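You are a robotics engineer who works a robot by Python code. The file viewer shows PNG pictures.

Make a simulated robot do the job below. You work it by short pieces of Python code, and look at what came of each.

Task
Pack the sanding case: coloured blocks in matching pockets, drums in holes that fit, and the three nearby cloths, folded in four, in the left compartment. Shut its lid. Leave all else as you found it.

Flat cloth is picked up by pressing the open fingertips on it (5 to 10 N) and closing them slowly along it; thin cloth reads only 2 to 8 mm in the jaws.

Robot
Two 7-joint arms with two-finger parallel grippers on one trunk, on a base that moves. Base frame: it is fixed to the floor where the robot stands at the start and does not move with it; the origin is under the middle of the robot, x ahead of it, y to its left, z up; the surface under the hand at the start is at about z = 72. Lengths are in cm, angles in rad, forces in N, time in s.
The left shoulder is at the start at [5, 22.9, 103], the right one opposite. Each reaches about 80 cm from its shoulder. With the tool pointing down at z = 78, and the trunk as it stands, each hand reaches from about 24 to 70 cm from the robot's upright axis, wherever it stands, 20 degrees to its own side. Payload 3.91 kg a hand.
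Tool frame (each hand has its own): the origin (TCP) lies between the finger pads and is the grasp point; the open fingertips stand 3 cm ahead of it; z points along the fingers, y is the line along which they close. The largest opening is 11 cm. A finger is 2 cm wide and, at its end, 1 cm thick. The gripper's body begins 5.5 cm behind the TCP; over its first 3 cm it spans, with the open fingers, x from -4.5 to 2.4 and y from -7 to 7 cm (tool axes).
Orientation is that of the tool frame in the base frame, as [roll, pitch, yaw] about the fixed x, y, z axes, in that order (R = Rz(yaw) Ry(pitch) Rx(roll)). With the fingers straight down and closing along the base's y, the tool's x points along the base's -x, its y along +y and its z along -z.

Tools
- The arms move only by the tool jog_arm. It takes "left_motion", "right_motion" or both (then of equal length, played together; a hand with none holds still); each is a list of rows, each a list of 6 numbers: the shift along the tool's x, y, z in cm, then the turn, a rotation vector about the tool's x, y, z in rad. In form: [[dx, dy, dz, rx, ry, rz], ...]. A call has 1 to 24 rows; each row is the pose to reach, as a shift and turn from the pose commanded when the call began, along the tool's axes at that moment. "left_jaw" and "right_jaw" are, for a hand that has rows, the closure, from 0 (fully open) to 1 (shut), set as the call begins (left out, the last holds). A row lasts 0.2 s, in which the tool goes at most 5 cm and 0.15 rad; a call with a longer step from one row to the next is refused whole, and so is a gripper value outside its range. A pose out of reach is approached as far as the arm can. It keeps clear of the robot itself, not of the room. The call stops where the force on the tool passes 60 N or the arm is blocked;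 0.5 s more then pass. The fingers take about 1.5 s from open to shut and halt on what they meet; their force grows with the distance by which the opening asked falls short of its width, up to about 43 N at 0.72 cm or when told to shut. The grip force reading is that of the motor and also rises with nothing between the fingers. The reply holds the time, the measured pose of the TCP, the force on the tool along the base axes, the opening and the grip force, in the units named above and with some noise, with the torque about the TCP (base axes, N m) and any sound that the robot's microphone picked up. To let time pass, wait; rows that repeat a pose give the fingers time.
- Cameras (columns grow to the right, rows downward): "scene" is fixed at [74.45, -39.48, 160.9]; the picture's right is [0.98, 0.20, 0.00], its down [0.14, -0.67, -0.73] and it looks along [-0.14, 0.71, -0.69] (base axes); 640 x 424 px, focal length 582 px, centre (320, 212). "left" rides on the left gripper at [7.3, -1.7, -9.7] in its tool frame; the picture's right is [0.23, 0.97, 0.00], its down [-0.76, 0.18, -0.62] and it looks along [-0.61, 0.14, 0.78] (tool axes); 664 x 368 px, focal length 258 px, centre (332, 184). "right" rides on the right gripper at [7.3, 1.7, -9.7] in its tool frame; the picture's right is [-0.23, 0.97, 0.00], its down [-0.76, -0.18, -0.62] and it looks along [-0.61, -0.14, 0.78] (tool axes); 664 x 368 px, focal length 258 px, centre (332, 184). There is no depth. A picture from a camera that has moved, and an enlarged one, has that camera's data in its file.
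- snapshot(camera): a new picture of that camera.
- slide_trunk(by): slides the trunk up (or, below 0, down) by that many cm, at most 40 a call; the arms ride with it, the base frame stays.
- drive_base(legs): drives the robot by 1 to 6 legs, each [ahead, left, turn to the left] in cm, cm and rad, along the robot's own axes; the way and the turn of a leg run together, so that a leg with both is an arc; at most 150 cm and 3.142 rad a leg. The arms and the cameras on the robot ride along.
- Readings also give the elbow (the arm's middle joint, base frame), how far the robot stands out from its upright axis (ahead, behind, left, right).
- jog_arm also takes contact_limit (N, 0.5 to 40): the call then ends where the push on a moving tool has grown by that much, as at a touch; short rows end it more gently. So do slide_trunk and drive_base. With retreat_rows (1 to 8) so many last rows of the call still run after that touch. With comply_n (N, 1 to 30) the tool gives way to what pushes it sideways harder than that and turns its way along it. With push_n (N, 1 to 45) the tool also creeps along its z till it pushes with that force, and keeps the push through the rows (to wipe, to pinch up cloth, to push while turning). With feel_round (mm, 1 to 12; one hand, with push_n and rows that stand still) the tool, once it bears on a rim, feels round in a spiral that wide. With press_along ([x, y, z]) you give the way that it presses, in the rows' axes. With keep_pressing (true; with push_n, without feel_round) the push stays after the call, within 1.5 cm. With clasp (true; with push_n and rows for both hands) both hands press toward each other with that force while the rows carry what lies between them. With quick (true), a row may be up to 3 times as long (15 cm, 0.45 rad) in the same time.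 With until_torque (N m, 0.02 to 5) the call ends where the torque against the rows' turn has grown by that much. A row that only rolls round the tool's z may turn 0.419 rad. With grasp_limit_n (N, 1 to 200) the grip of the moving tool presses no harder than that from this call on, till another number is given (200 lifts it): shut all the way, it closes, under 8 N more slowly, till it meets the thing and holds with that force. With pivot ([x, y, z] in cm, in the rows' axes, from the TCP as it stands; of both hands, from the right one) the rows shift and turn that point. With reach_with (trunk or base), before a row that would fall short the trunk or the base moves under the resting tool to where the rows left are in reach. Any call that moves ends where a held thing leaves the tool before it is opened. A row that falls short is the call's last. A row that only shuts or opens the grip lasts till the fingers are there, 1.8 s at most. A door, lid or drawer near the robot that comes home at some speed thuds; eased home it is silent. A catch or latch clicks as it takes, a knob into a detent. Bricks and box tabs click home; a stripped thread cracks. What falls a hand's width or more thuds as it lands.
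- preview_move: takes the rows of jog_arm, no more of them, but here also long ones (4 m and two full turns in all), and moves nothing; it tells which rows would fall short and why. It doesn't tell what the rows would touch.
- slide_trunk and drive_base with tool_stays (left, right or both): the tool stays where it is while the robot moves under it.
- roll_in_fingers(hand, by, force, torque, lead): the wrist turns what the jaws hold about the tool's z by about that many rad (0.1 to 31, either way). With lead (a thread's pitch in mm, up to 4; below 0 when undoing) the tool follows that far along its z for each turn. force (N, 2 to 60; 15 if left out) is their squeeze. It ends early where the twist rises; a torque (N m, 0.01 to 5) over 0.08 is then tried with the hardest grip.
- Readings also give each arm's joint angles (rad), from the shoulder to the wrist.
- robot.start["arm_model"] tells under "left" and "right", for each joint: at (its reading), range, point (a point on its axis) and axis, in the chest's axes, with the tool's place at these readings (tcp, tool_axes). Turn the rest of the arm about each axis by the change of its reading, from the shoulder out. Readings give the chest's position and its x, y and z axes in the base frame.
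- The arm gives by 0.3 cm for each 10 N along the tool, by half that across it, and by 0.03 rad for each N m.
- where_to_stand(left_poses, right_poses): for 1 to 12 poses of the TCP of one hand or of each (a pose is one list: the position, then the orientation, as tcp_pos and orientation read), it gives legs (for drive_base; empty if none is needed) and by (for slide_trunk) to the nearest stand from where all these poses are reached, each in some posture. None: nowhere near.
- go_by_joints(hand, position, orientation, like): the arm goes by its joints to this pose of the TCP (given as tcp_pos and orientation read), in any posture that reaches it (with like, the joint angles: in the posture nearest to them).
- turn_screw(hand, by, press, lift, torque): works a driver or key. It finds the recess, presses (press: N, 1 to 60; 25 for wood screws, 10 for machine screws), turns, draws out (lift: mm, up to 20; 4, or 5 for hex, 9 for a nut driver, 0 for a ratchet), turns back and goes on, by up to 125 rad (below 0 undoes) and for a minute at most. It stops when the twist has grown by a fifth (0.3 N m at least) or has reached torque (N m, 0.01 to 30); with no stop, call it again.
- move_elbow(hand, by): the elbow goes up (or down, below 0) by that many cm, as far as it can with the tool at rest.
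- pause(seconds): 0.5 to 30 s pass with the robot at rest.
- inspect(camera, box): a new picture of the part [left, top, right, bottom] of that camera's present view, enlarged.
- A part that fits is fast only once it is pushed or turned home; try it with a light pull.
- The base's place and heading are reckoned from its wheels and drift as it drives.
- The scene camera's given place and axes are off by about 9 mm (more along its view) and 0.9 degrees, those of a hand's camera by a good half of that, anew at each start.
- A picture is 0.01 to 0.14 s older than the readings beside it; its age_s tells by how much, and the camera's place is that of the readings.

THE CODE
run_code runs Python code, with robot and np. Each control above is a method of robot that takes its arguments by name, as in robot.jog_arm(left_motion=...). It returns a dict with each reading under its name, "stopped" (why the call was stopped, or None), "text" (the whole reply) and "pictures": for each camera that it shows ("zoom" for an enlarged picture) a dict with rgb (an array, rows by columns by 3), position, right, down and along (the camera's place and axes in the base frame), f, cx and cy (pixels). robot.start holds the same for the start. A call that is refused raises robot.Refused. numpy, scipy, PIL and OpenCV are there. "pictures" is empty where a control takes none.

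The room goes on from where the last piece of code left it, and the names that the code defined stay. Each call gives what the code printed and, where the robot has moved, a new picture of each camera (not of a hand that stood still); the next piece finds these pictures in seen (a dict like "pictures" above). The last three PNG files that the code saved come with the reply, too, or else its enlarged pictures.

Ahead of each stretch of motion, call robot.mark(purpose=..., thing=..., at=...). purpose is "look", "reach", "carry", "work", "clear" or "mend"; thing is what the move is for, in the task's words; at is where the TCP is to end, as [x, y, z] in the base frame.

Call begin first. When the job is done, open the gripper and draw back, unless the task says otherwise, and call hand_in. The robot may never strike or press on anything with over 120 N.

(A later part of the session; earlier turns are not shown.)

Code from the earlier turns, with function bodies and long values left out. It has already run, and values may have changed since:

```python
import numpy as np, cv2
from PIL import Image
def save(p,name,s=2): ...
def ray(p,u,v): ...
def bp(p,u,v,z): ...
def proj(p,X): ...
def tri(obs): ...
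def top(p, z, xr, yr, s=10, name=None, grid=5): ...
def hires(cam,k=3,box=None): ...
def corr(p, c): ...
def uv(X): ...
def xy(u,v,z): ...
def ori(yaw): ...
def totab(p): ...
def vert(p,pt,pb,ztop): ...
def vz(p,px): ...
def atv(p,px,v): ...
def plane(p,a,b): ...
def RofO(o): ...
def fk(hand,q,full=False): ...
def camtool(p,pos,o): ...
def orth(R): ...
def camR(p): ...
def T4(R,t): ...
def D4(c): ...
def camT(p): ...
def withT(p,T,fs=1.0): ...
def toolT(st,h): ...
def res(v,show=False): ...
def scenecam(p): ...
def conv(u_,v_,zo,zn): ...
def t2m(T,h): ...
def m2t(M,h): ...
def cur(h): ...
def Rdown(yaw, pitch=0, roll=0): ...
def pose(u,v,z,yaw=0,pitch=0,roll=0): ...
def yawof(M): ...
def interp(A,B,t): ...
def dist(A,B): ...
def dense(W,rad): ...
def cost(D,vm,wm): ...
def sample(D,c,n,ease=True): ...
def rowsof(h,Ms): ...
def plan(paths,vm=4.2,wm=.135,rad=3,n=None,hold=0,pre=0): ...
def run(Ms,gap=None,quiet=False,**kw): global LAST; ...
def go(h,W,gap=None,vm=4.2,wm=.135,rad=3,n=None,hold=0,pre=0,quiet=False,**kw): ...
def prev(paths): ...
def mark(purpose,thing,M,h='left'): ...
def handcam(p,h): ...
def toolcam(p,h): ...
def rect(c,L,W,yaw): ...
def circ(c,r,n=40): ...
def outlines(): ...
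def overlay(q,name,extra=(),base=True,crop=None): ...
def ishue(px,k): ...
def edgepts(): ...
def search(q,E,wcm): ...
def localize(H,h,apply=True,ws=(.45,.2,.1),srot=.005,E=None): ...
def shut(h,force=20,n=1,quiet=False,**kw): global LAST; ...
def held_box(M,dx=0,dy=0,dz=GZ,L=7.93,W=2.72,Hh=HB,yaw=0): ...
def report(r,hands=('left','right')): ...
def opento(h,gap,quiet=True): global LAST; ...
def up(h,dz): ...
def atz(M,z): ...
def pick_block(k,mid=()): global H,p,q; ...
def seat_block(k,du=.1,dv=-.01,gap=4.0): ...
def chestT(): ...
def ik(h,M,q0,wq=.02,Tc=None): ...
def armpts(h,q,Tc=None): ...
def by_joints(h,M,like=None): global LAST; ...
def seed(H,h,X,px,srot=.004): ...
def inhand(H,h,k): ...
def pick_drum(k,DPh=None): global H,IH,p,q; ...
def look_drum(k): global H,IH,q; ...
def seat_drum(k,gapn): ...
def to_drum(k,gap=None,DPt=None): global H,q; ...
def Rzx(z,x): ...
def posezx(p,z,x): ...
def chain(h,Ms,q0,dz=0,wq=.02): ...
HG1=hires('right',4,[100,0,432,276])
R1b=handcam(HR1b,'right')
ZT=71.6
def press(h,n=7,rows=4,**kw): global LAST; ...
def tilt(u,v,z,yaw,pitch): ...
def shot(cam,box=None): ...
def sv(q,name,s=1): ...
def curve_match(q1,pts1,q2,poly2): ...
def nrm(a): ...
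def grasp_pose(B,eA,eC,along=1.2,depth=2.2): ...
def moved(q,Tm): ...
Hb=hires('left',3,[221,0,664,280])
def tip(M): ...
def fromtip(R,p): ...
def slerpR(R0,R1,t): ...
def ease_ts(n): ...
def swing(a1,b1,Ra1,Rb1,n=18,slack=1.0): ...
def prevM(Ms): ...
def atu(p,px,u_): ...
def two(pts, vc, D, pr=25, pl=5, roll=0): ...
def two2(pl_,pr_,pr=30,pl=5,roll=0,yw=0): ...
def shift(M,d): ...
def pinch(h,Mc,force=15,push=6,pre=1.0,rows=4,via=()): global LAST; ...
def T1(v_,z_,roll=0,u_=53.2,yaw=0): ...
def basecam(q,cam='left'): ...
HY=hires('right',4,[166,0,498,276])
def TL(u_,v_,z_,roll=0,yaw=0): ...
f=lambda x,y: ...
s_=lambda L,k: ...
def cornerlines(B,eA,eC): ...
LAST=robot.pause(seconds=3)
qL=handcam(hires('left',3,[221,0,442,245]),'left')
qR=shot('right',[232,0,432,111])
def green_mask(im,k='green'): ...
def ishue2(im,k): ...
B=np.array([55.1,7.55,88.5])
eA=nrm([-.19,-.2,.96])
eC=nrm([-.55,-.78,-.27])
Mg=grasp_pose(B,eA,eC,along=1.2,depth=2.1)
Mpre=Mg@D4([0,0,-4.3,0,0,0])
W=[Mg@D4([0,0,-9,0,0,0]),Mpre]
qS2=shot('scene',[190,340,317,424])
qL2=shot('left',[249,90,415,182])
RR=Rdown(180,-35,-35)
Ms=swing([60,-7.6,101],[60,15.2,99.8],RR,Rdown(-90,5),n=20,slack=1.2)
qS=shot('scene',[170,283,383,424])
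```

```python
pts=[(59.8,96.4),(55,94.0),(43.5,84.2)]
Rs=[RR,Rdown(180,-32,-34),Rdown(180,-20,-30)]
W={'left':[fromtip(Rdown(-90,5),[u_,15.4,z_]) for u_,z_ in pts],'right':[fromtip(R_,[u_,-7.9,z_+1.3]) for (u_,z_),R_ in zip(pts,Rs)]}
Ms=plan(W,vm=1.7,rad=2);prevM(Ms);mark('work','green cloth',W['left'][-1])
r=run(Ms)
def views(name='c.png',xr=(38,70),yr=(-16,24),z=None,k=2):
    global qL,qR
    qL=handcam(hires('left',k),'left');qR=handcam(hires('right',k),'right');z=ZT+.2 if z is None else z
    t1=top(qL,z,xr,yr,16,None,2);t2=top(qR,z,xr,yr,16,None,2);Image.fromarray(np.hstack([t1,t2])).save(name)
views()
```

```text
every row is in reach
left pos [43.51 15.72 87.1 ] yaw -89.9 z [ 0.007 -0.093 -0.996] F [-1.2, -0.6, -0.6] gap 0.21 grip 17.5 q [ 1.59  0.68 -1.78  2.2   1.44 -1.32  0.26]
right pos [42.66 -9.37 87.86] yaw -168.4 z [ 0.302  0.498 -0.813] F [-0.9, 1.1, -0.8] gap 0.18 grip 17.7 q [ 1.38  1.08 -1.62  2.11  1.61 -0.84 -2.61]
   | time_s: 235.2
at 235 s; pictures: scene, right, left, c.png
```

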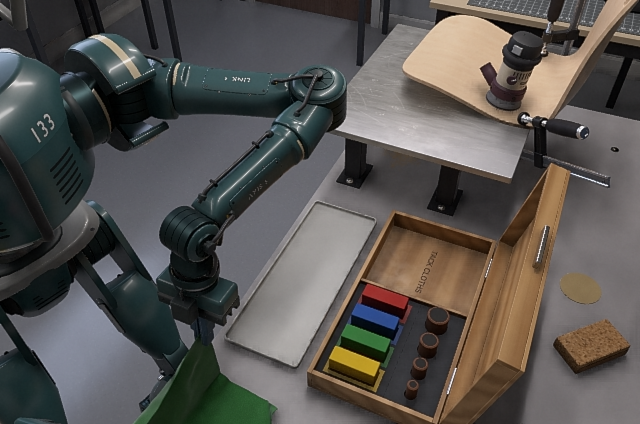

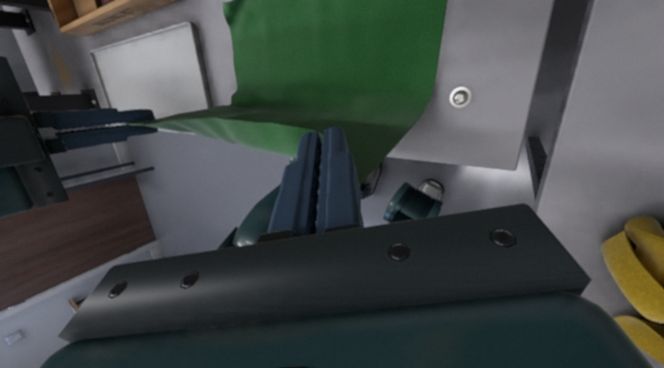

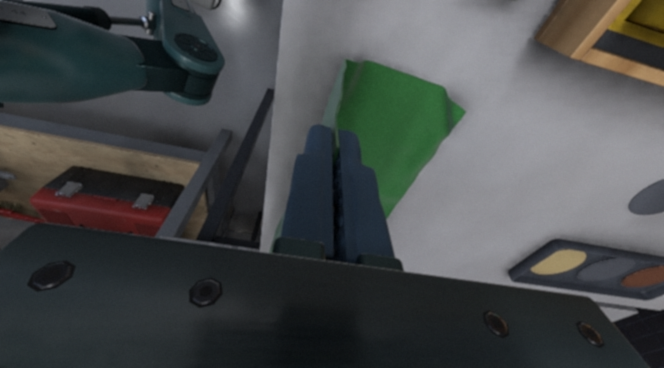

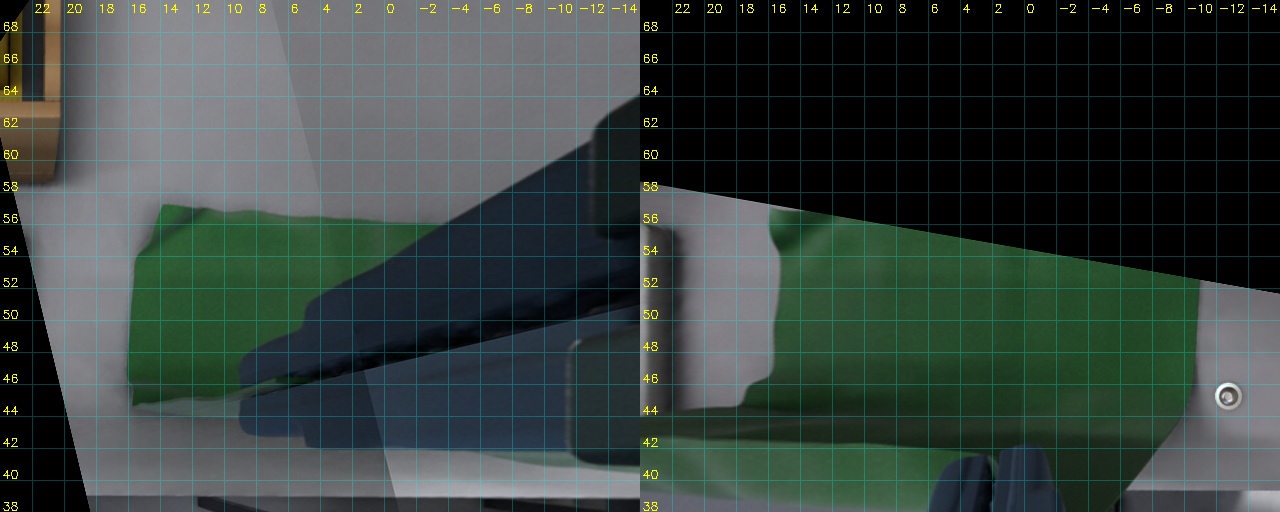

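```python
W={'left':[fromtip(Rdown(-92,5),p_) for p_ in [(47,15.1,81.8),(51.2,14.6,78),(53.9,14.4,72.9)]],
   'right':[fromtip(R_,p_) for R_,p_ in zip([Rdown(179,-15,-28),Rdown(178,-10,-26),Rdown(177,-5,-25)],[(47.3,-8.0,82.8),(51.8,-8.3,78.5),(54.7,-8.5,72.9)])]}
Ms=plan(W,vm=1.6,rad=2.5);prevM(Ms);mark('work','green cloth',W['left'][-1])
r=run(Ms)
qL=handcam(hires('left',2),'left');qR=handcam(hires('right',2),'right');sv(qL,'a.png');sv(qR,'b.png')
```

```text
every row is in reach
left pos [53.89 14.63 75.87] yaw -92.1 z [-0.003 -0.083 -0.997] F [-1.3, -0.5, -0.6] gap 0.21 grip 17.1 q [ 1.39  0.59 -1.86  1.69  1.38 -1.14 -0.15]
right pos [54.32 -9.77 75.47] yaw 179.1 z [ 0.101  0.419 -0.902] F [-1.2, 1.0, -0.5] gap 0.18 grip 17.7 q [ 1.25  0.57 -1.66  1.32  1.76 -0.98 -2.8 ]
   | time_s: 238.3
at 238 s; pictures: scene, right, left, a.png, b.png
```

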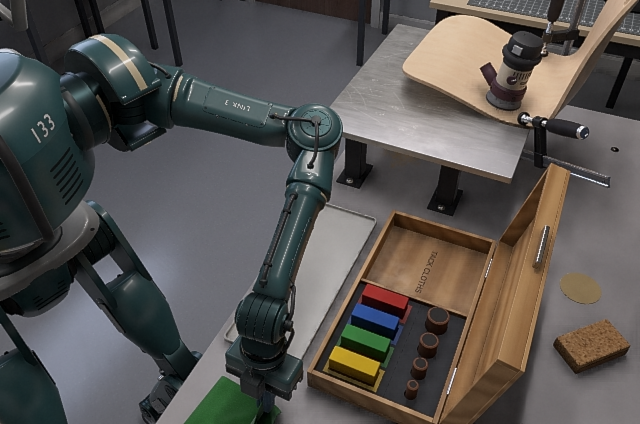

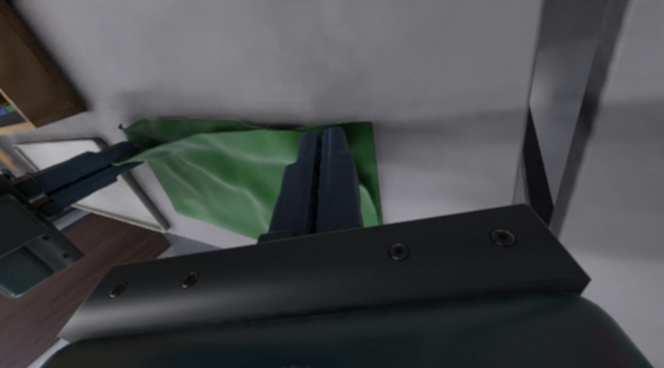

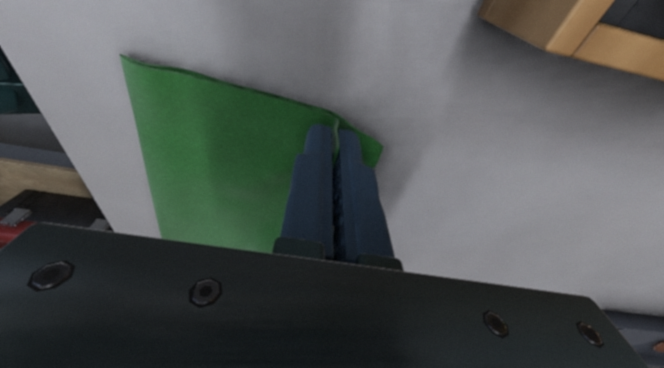

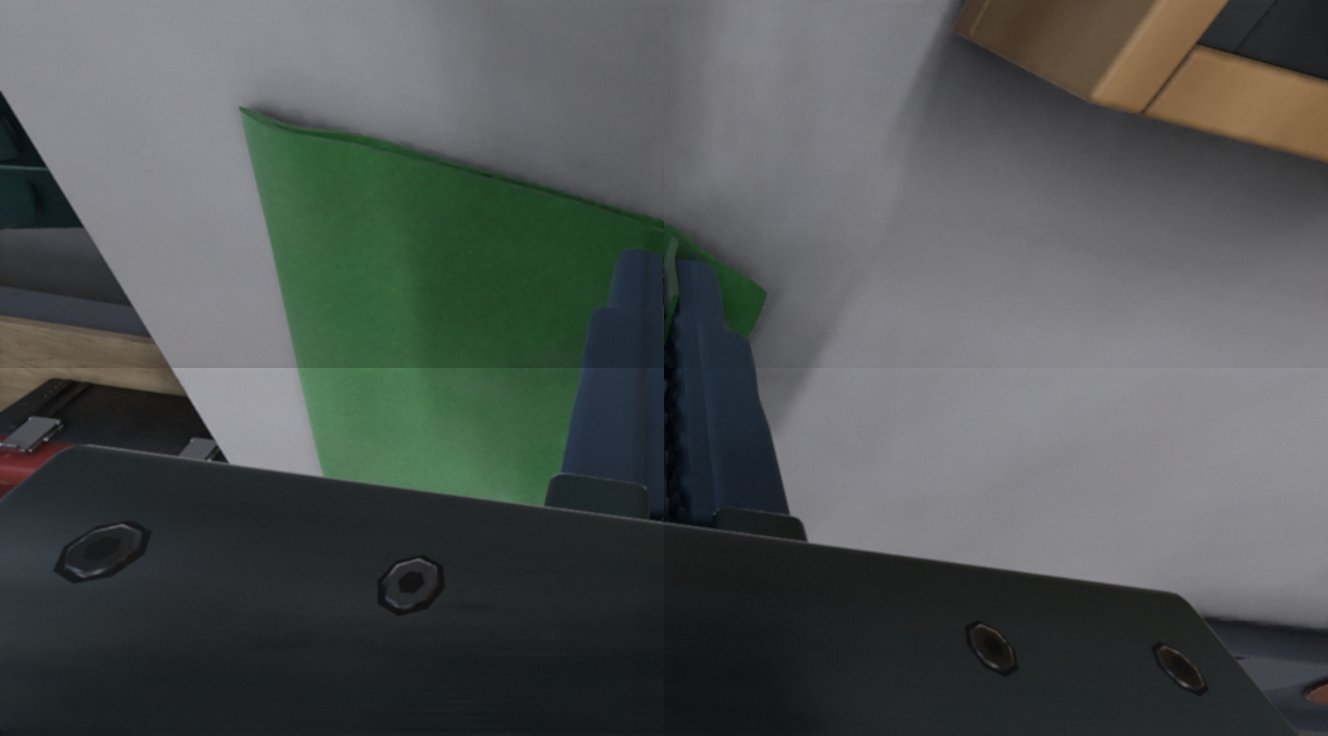

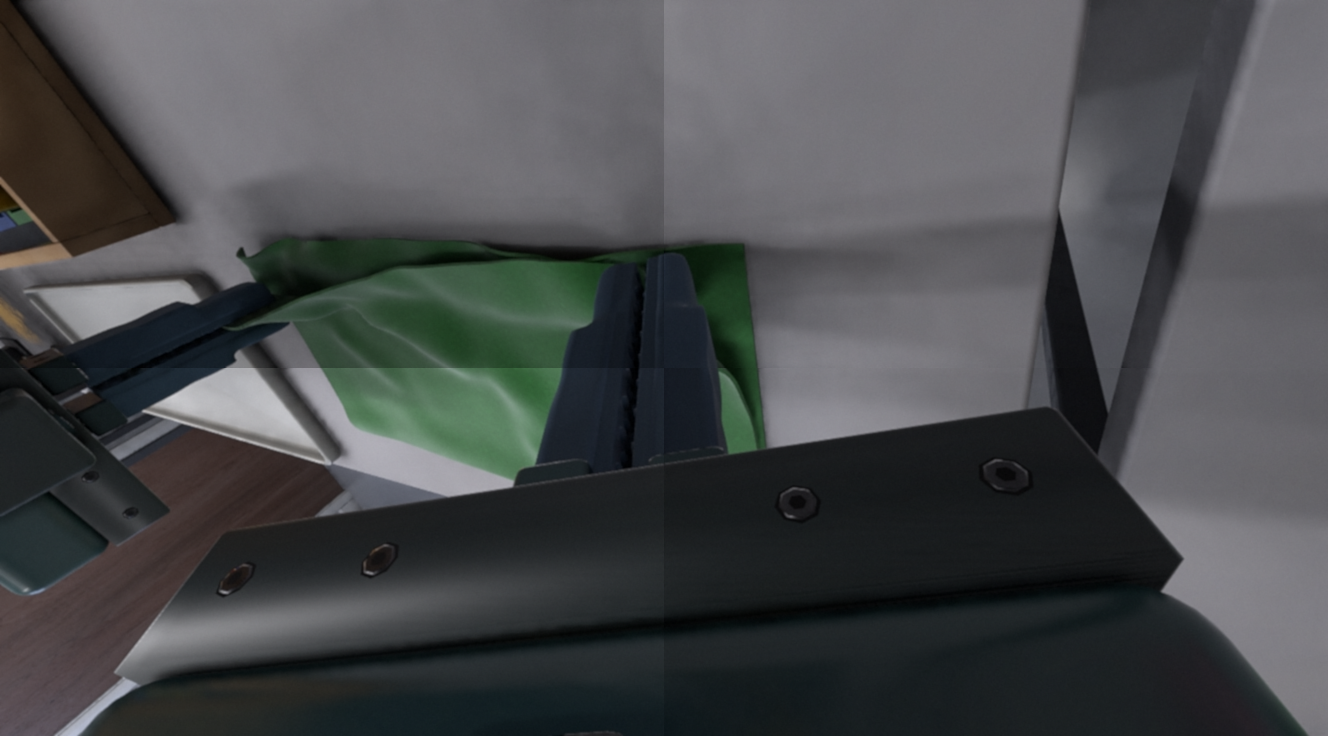

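```python
cl,cr=cur('left'),cur('right')
mark('clear','green cloth',shift(cl,[1,0,5]))
Ms={'left':[shift(cl,[0,0,.1]),shift(cl,[.2,0,.4]),shift(cl,[.5,0,1.5]),shift(cl,[.6,0,3.5])],'right':[shift(cr,[0,0,.3]),shift(cr,[0,-.2,.9]),shift(cr,[0,-.5,2]),shift(cr,[0,-.6,4])]}
run(Ms,gap={'left':3.6,'right':3.0},quiet=True)
Mh=pose(49.5,-9.6,83,176.5);mark('reach','green cloth',atz(Mh,75),'right')
W={'left':[shift(cl,[0,3,10]),pose(48,31,90,-65)],'right':[Mh]};prevM(W)
r=run(plan(W,vm=3.5,wm=.135))
views()
sv(qR,'b.png')
```

```text
Traceback (most recent call last):
  File "code91", line 7, in <module>
    W={'left':[shift(cl,[0,3,10]),pose(48,31,90,-65)],'right':[Mh]};prevM(W)
                                                                    ~~~~~^^^
  File "code59", line 15, in prevM
    print(robot.preview_move(**{h+'_motion':rowsof(h,W) for h,W in Ms.items()})['text'])
          ~~~~~~~~~~~~~~~~~~^^^^^^^^^^^^^^^^^^^^^^^^^^^^^^^^^^^^^^^^^^^^^^^^^^^
Refused: give rows for one hand, or as many for the one as for the other
at 240 s; pictures: scene, right, left
```

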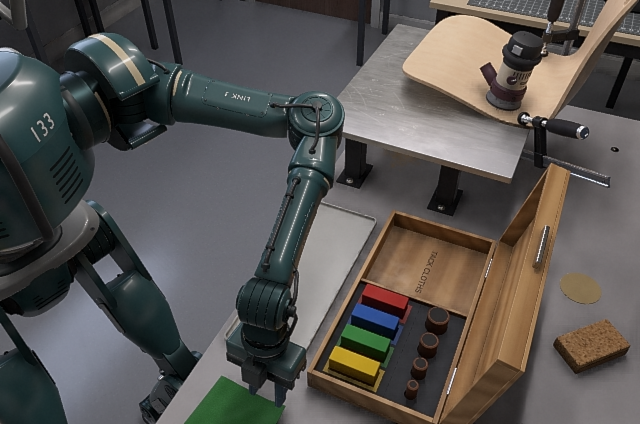

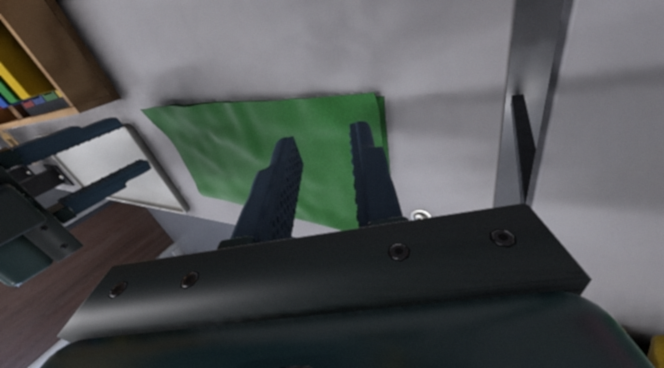

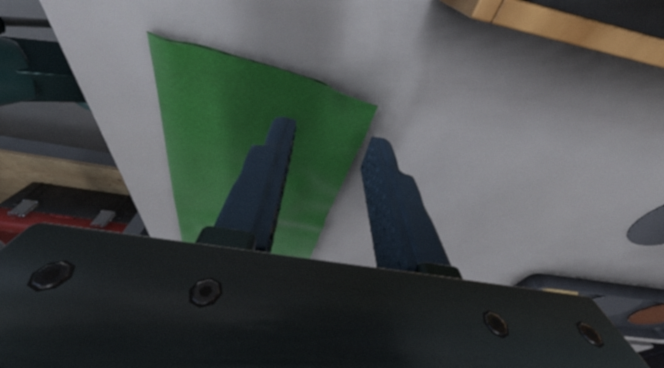

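```python
views(z=ZT+.3)
```

```text
at 240 s; pictures: c.png
```

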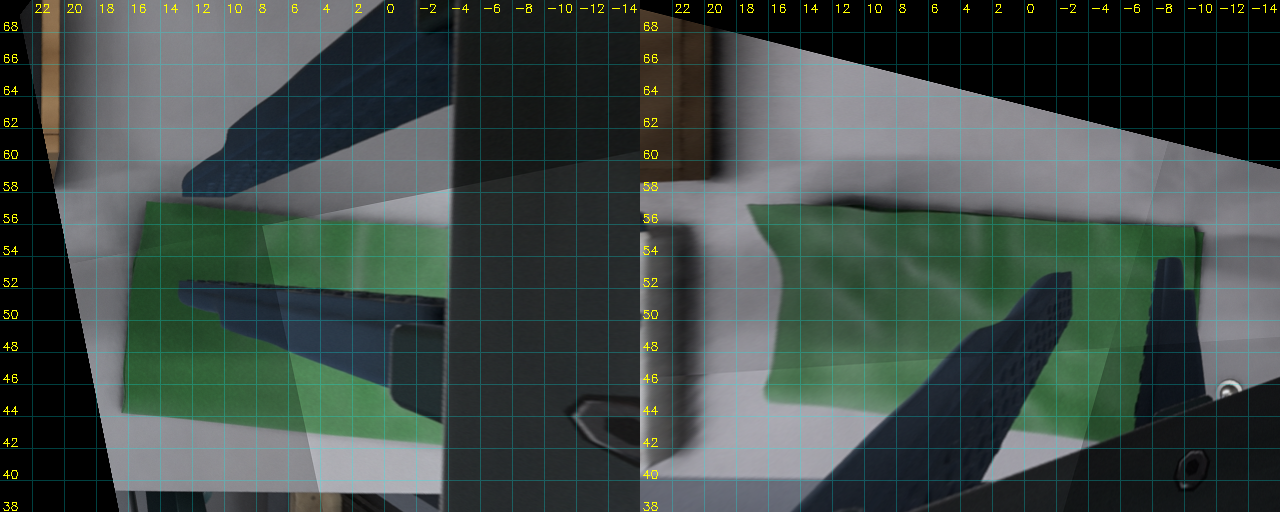

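```python
YS=-4.5
Mc=fromtip(Rdown(180+YS,0,-4),[48.8,-9.5,ZT+.45])
W={'left':[shift(cl,[0,3,10]),pose(48,31,90,-65)],'right':[shift(Mc,[0,0,4]),shift(Mc,[0,0,.5])]}
Ms=plan(W,vm=3.3,wm=.12);prevM(Ms);mark('reach','green cloth',Mc,'right');run(Ms)
mark('work','green cloth',Mc,'right')
def squeeze(h,force=9,push=5,rows=4):
    global LAST
    press(h,push,rows=rows)
    LAST=robot.jog_arm(**{h+'_motion':[[0]*6]*3,h+'_jaw':1.0},push_n=push,grasp_limit_n=force);report(LAST,[h])
squeeze('right',10)
qR=shot('right',[221,60,443,183]);sv(qR,'a.png',1.3)
qS=shot('scene',[170,340,297,424]);sv(qS,'b.png',1.3)
```

```text
every row is in reach
left pos [48.05 30.97 90.03] yaw -65.0 z [-0.006  0.001 -1.   ] F [-0.8, -0.7, -0.7] gap 3.59 grip 0.0 q [ 1.69  1.2  -1.79  2.27  1.55 -1.47  0.24]
right pos [48.82 -9.76 75.52] yaw 175.9 z [ 0.005  0.077 -0.997] F [-1.1, 1.0, -0.8] gap 2.99 grip 0.1 q [ 1.39  0.56 -1.86  1.58  1.46 -1.14 -2.32]
   | time_s: 241.8
right pos [48.82 -9.67 75.07] yaw 175.9 z [ 0.006  0.075 -0.997] F [-3.3, 0.7, 6.1] gap 2.99 grip 0.2 q [ 1.38  0.55 -1.86  1.58  1.45 -1.13 -2.32]
   | time_s: 242.7
right pos [48.93 -9.61 75.01] yaw 176.0 z [ 0.006  0.079 -0.997] F [-1.3, 1.1, 5.5] gap 0.57 grip 13.3 q [ 1.38  0.55 -1.86  1.57  1.45 -1.13 -2.33]
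   | time_s: 245.5
at 246 s; pictures: scene, right, left, a.png, b.png
```

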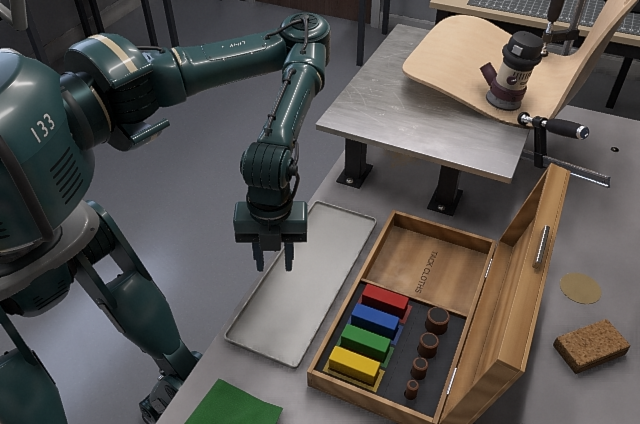

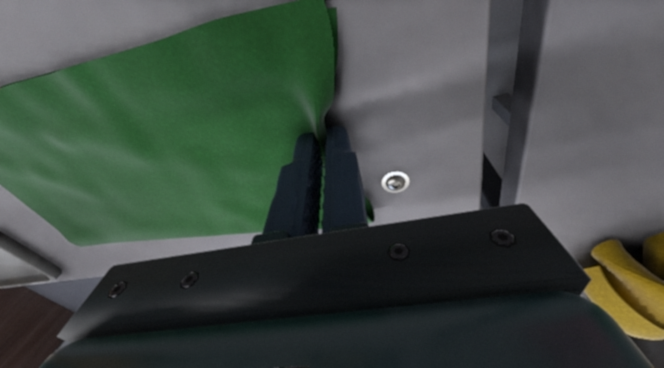

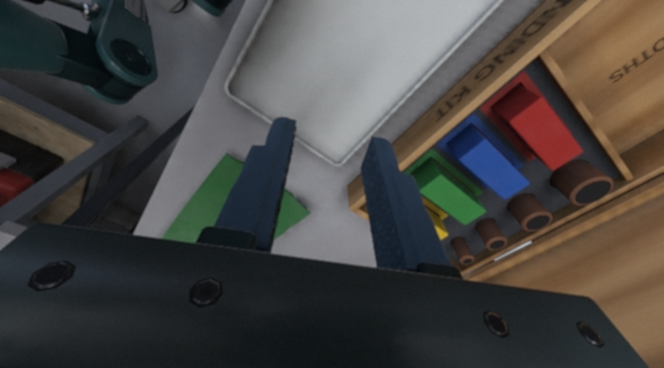

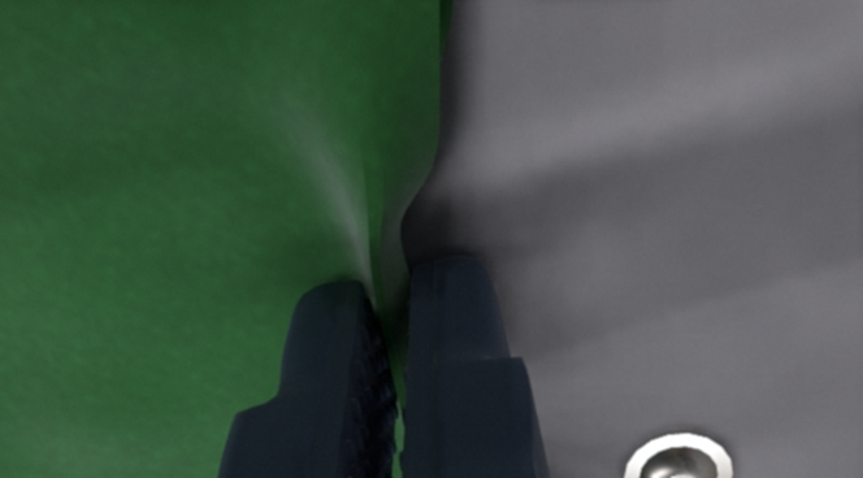

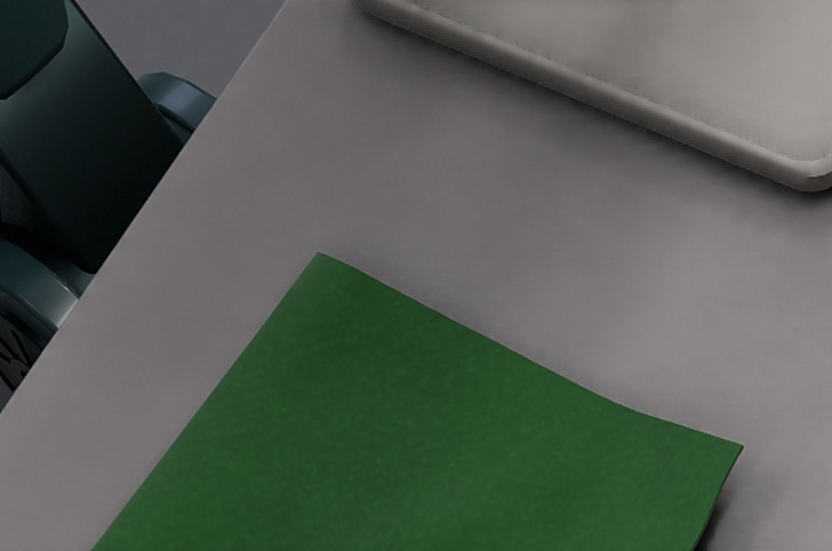

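```python
E1=bp(qS,320/1.3,253/1.3,ZT+.7);E2=bp(qS,743/1.3,446/1.3,ZT+1.0);Em=bp(qS,520/1.3,349/1.3,ZT+.4);print(E1,E2,Em)
t0=tip(cur('right'));mid=(E1+E2)/2;dirv=np.array([-np.sin(np.radians(YS)),np.cos(np.radians(YS)),0]);Ls=(Em-t0)@dirv;print(Ls,t0+dirv*Ls,mid)
lat=mid-(t0+dirv*((mid-t0)@dirv));lat[2]=0;print(lat)
def arc(fr,z_,roll,Lt): 
    p_=t0+dirv*Lt*fr+lat*fr;p_[2]=z_;return fromtip(Rdown(180+YS,0,roll),p_)
Lt=Ls-1.9
W=[arc(.07,77.5,-4,Lt),arc(.27,82,0,Lt),arc(.55,83.3,8,Lt),arc(.82,80.6,14,Lt),arc(.99,76,19,Lt),arc(1,73.3,20,Lt)]
Ms=plan({'right':W},vm=1.9,rad=2.5);print(len(Ms['right']));prevM(Ms);mark('work','green cloth',W[-1],'right')
run(Ms)
qR=handcam(hires('right',2),'right');sv(qR,'b.png')
```

```text
[44.469 15.226 72.3  ] [56.989 14.853 72.6  ] [50.434 15.126 72.   ]
24.536660850728854 [50.871 15.092 72.023] [50.729 15.039 72.45 ]
[-0.137  0.011  0.   ]
20
every row is in reach
right pos [50.61 14.16 75.78] yaw 175.3 z [-0.025 -0.342 -0.939] F [-0.9, 0.6, -0.5] gap 0.52 grip 12.1 q [ 1.35 -0.36 -1.96  1.    1.43 -1.52 -1.94]
   | time_s: 249.9
at 250 s; pictures: scene, right, b.png
```

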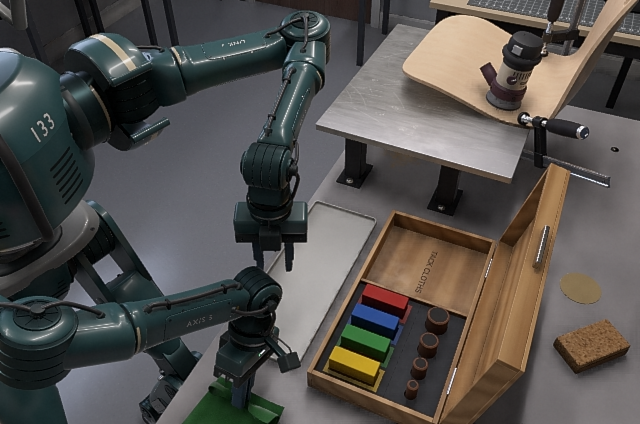

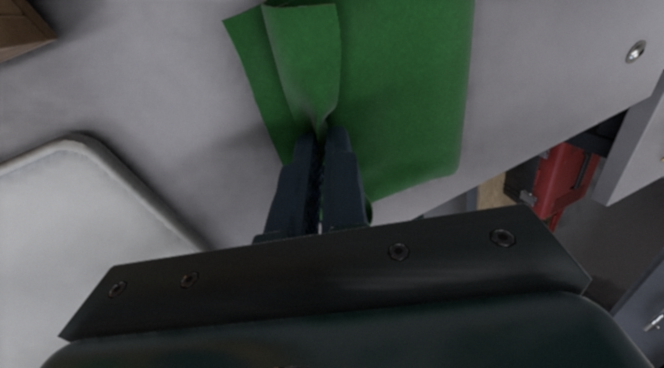

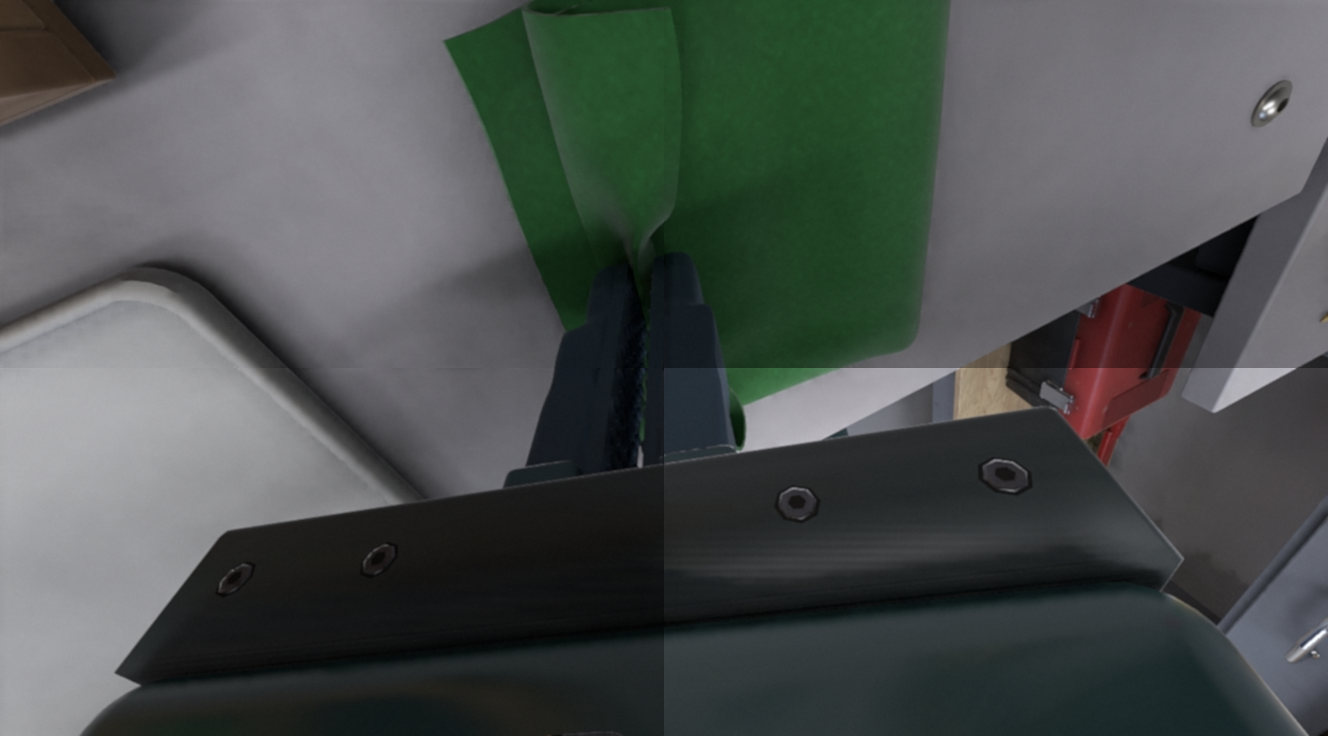

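```python
t1=tip(cur('right'))
def rel(d,z_,roll): p_=t1+dirv*d;p_[2]=z_;return fromtip(Rdown(180+YS,0,roll),p_)
W=[rel(0,73.3,16),rel(.1,73.3,10),rel(.8,73.2,4),rel(1.8,73.2,0),rel(2.9,73.3,0),rel(3.8,74.0,0),rel(4.0,76.2,0),rel(3,79.5,0),rel(0,83,0),rel(-3,85,0)]
prevM({'right':W});mark('clear','green cloth',W[-1],'right')
run({'right':W},gap={'right':3.2})
qR=handcam(hires('right',3,[111,0,554,245]),'right');sv(qR,'a.png');top(qR,ZT+1,(38,62),(-2,20),25,'c.png',2)
qS=shot('scene',[170,340,297,424]);sv(qS,'b.png',1.3)
```

```text
every row is in reach
right pos [50.35 10.25 88.04] yaw 175.4 z [ 0.001 -0.003 -1.   ] F [-0.8, 0.9, -0.9] gap 3.22 grip 0.2 q [ 1.58  0.04 -1.71  1.5   1.59 -1.44 -1.92]
   | time_s: 252.3
at 252 s; pictures: scene, right, a.png, c.png, b.png
```

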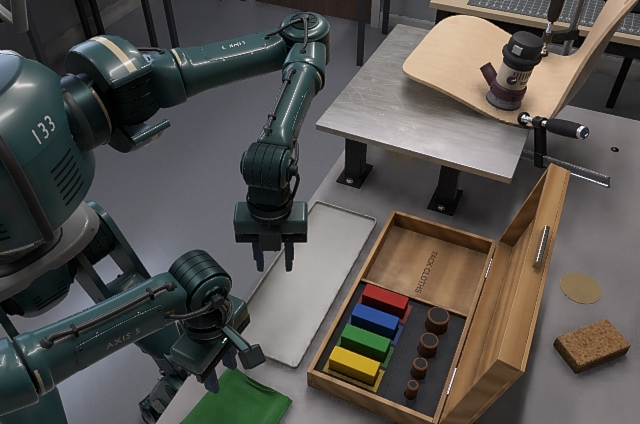

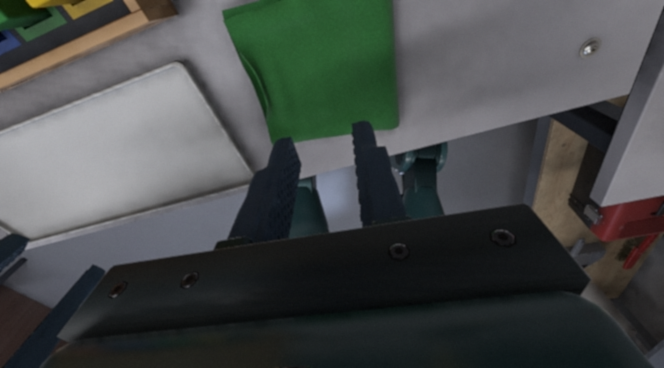

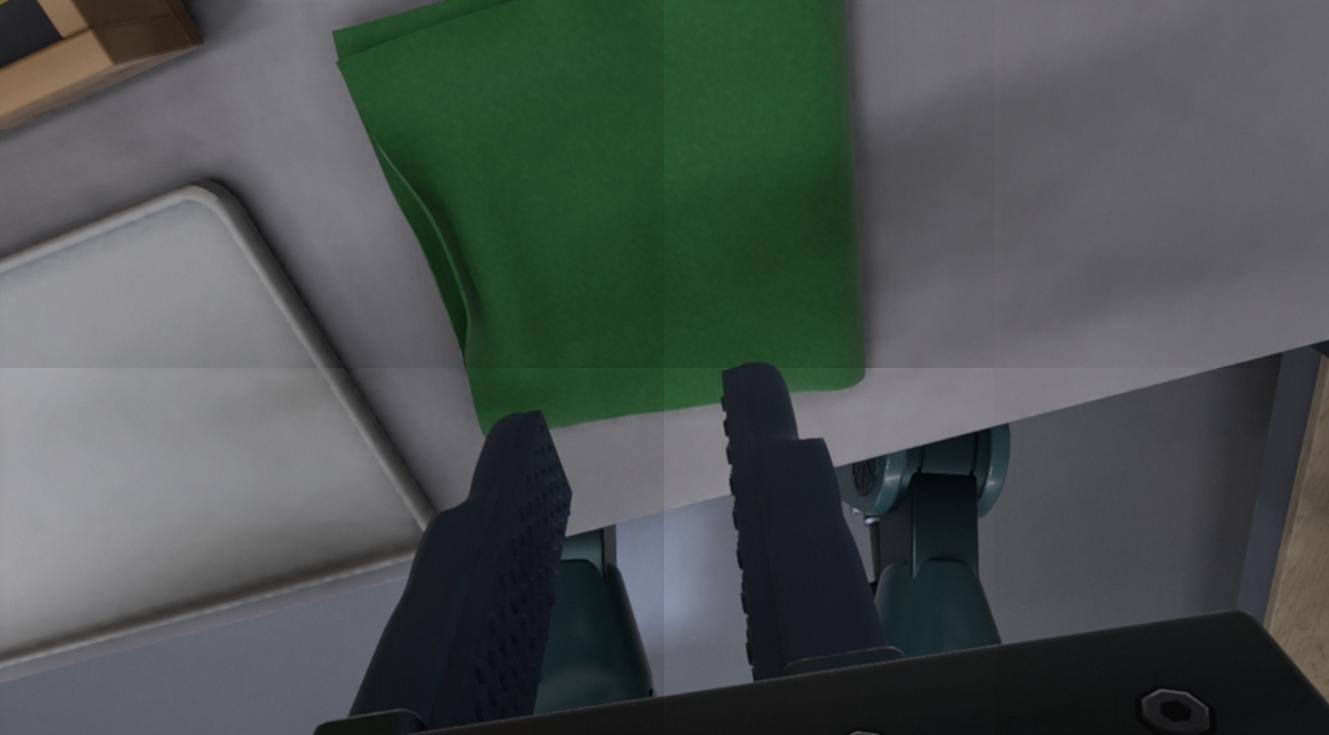

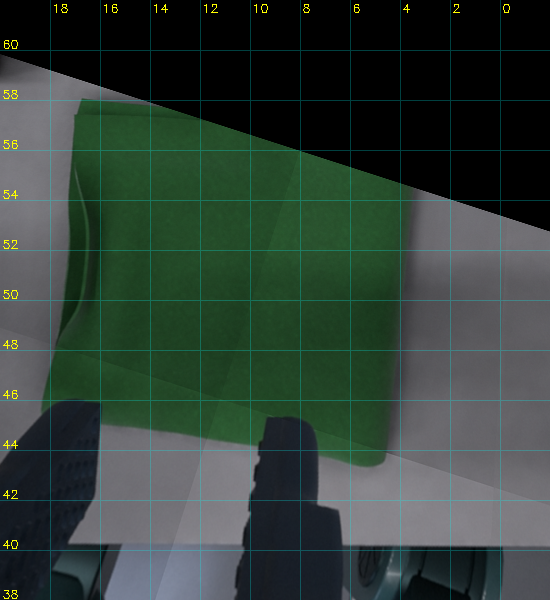

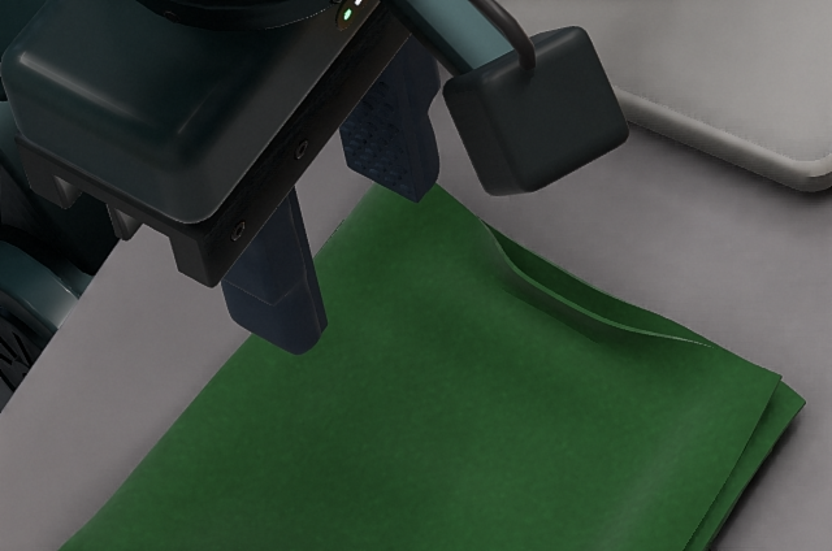

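```python
qY=handcam(HY,'right');qG=handcam(HG1,'right');qb_=handcam(Hb,'left')
print('Y3',tri([(qY,565,677),(R1b,725,250)]),tri([(qY,565,677),(R1b,725,250),(qG,967,857)]))
print('Y2',tri([(qY,369,184),(R1b,552,423)]),tri([(qY,369,184),(qG,1122,525)]))
print('Y1',bp(R1b,517,33,ZT+.1))
def crop(q,box,s):
    im=q['rgb'][box[1]:box[3],box[0]:box[2]];return cv2.resize(im,None,fx=s,fy=s,interpolation=cv2.INTER_CUBIC)
Image.fromarray(np.hstack([crop(R1b,(470,100,790,420),2),crop(qY,(460,450,780,770),2)])).save('a.png')
Image.fromarray(np.hstack([crop(qb_,(620,0,833,213),3),crop(qG,(940,640,1260,960),2)[:639]])).save('b.png')
```

```text
Y3 (array([ 36.026, -24.551,  73.292]), [0.12288890105751045, 0.12288890105750698]) (array([ 36.059, -24.605,  73.125]), [0.16190564976058655, 0.16322004477706012, 0.13873027645439445])
Y2 (array([ 36.718, -38.636,  71.923]), [0.1075669817765953, 0.10756698177659559]) (array([ 36.817, -38.81 ,  71.678]), [0.18512449980634885, 0.18512449980636633])
Y1 [ 26.621 -25.893  71.7  ]
at 252 s; pictures: a.png, b.png
```

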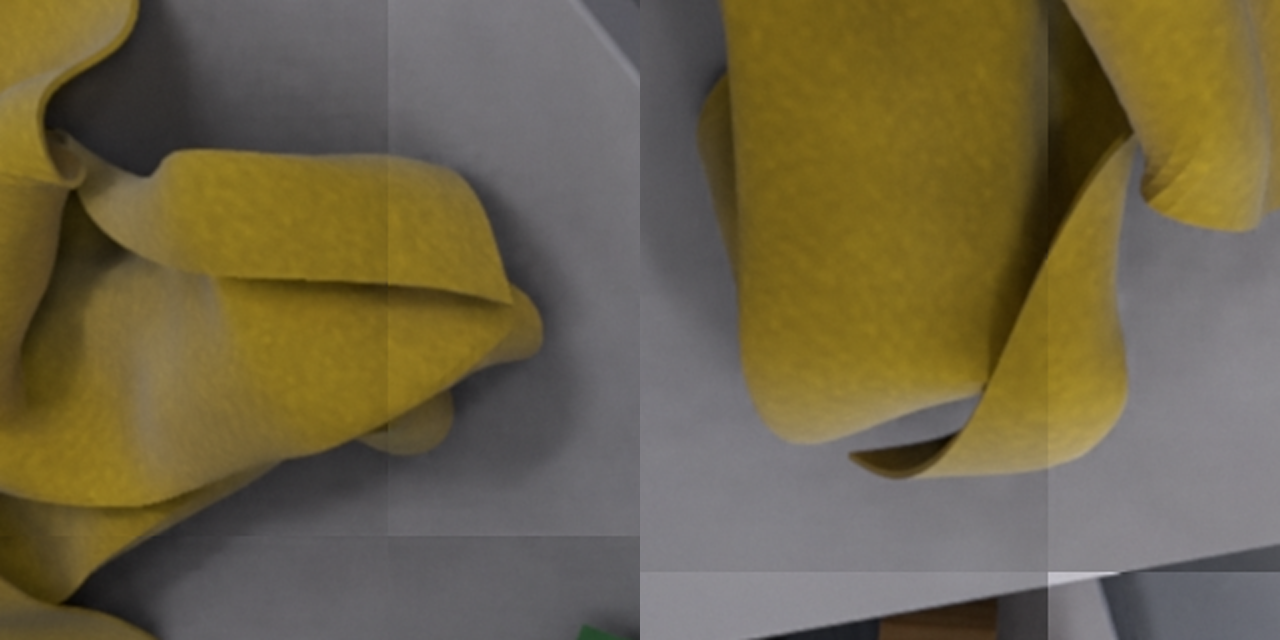

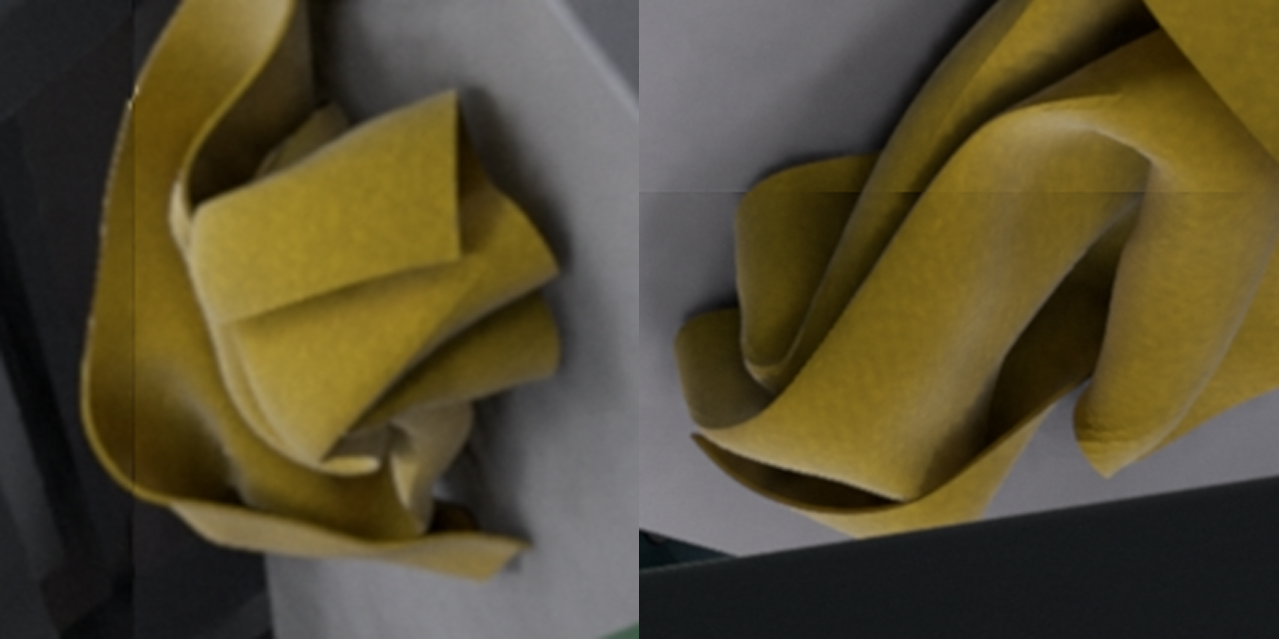

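```python
print('e2');curve_match(qY,[(400,202),(443,232),(490,255),(540,272),(600,285)],qG,[(1122,525),(1160,585),(1200,655),(1270,735),(1328,785)])
print('e1');curve_match(qY,[(369,140),(358,90),(347,45)],qG,[(1122,525),(1160,492),(1205,460),(1240,467)])
print('under',[bp(qY,*p_,ZT+.3) for p_ in ((443,232),(470,320),(495,400))],bp(R1b,500,400,ZT+.5))
Image.fromarray(np.hstack([crop(R1b,(320,240,640,480),2),crop(qY,(300,0,620,240),2)])).save('a.png')
```

```text
e2
(400, 202) [1170.  602.] [ 35.4 -38.5  74.9] 0.0
(443, 232) [1197.  650.] [ 34.5 -38.   76.1] 0.0
(490, 255) [1284.  747.] [ 32.8 -38.1  80.1] 0.0
(540, 272) [1270.  735.] [ 32.3 -37.3  78.5] 0.06
(600, 285) [1270.  735.] [ 31.4 -36.5  77.2] 0.09
e1
(369, 140) [1136.  512.] [ 36.5 -39.5  71.6] 0.01
(358, 90) [1160.  492.] [ 36.3 -40.5  71.9] 0.0
(347, 45) [1183.  475.] [ 36.1 -41.4  72.3] 0.0
under [array([ 35.494, -37.247,  71.9  ]), array([ 35.585, -35.106,  71.9  ]), array([ 35.665, -32.954,  71.9  ])] [ 34.726 -39.483  72.1  ]
at 252 s; pictures: a.png
```

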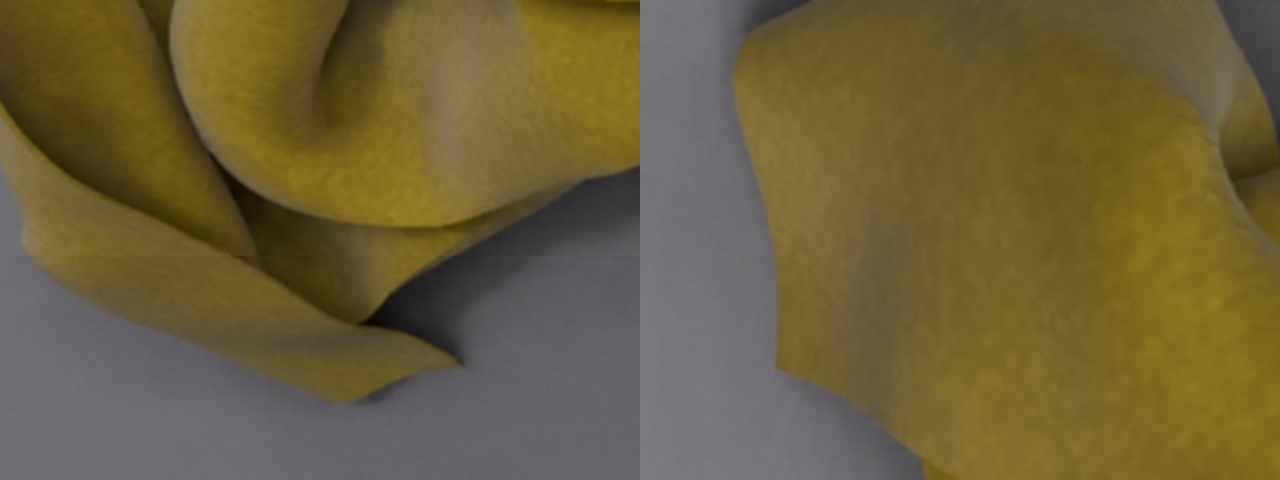

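```python
for p_ in ((517,33),(470,39),(430,45),(528,62),(538,92),(530,122),(495,150)): print(p_,bp(R1b,*p_,ZT+.1))
print('rim');curve_match(qY,[(890,455),(910,390),(933,310),(870,328),(800,333),(700,302)],R1b,[(517,33),(430,45),(350,62),(300,90),(293,110),(310,200),(310,265),(325,305)])
print('roll end',tri([(qY,715,545),(R1b,500,175)]),tri([(qY,768,562),(R1b,490,160)]))
t1=top(R1b,ZT+.1,(20,40),(-44,-20),28,None,2);t2=top(qY,ZT+.1,(20,40),(-44,-20),28,None,2);Image.fromarray(np.hstack([t1,t2])).save('a.png')
```

```text
(517, 33) [ 26.621 -25.893  71.7  ]
(470, 39) [ 25.807 -27.606  71.7  ]
(430, 45) [ 25.127 -29.101  71.7  ]
(528, 62) [ 27.394 -26.396  71.7  ]
(538, 92) [ 28.19  -26.979  71.7  ]
(530, 122) [ 28.641 -28.194  71.7  ]
(495, 150) [ 28.5   -30.318  71.7  ]
rim
(890, 455) [298. 135.] [ 26.1 -31.6  77.7] 0.0
(910, 390) [402.  51.] [ 24.6 -30.4  71.4] 0.0
(933, 310) [297. 100.] [ 24.3 -33.3  74.2] 0.0
(870, 328) [302. 160.] [ 26.  -33.8  75.8] 0.0
(800, 333) [310. 220.] [ 27.6 -34.5  77.2] 0.01
(700, 302) [321. 294.] [ 29.5 -35.9  78.2] 0.0
roll end (array([ 30.199, -28.753,  74.915]), [0.3449894066527779, 0.34498940665278893]) (array([ 29.347, -28.248,  75.294]), [0.10699060320728956, 0.10699060320728973])
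at 252 s; pictures: a.png
```

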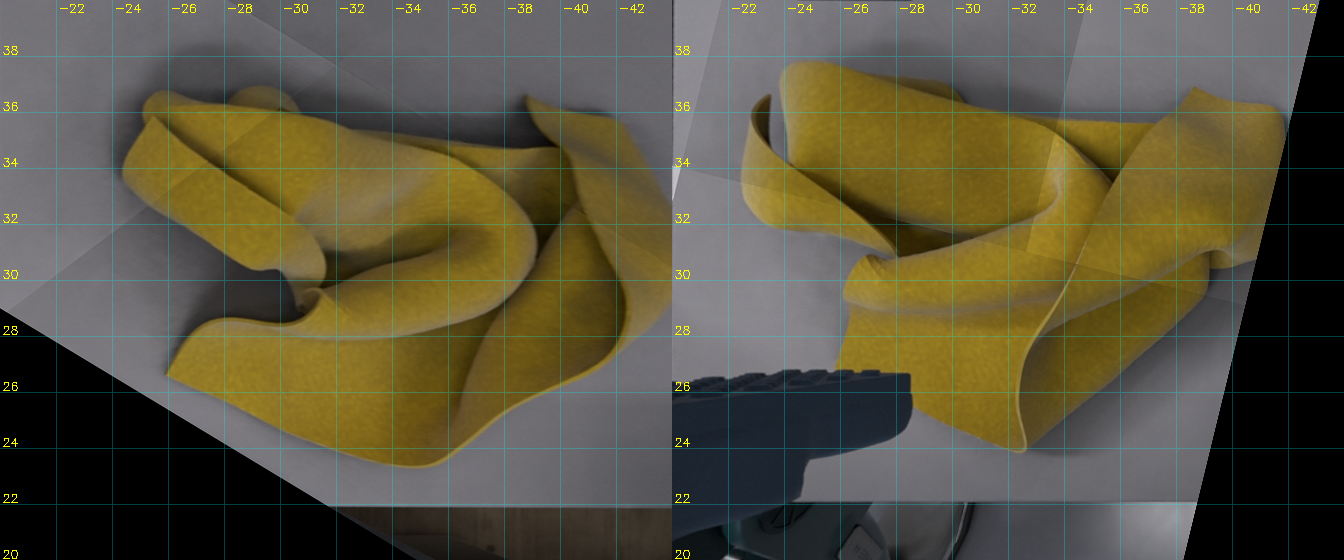

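```python
Mr=pose(26.9,-27.9,83,192);Ml=pose(51.3,15.6,81,-5)
W={'right':[pose(42,-12,90,182),pose(28,-26,88,190),Mr],'left':[pose(49,27,89,-40),pose(51,18,86,-10),Ml]};Ms=plan(W,vm=3.8,rad=6);prevM(Ms);chain('right',[Mr,atz(Mr,74.8)],LAST['right_joint angles'])
mark('reach','green cloth',atz(Ml,75.2))
r=run(Ms,gap={'left':4.2,'right':2.9})
qL=handcam(hires('left',3,[111,0,554,245]),'left');sv(qL,'a.png');top(qL,ZT+.4,(40,62),(0,24),25,'b.png',2)
qS=shot('scene',[170,340,297,424]);top(qS,ZT+.4,(40,62),(0,24),25,'c.png',2)
```

```text
every row is in reach
   [ 27. -28.  83.] q [ 1.48  1.55 -1.82  2.23  1.36 -1.3  -2.95] err 0.00 elbow [ -1. -37. 110.]
   [ 27. -28.  75.] q [ 1.32  1.43 -1.94  2.1   1.2  -1.07 -2.89] err 0.00 elbow [  2. -38. 109.]
right pos [ 26.93 -28.    83.04] yaw -168.1 z [-0.007  0.003 -1.   ] F [-1.0, 0.9, -0.5] gap 2.94 grip 0.1 q [ 1.54  1.54 -1.89  2.22  1.36 -1.3  -2.96]
left pos [51.34 15.62 80.99] yaw -4.9 z [ 0.002 -0.003 -1.   ] F [-0.4, 0.4, -0.8] gap 4.21 grip 0.2 q [ 1.48  0.61 -1.83  1.86  1.42 -1.3   1.49]
   | time_s: 255.5
at 255 s; pictures: scene, right, left, a.png, b.png, c.png
```

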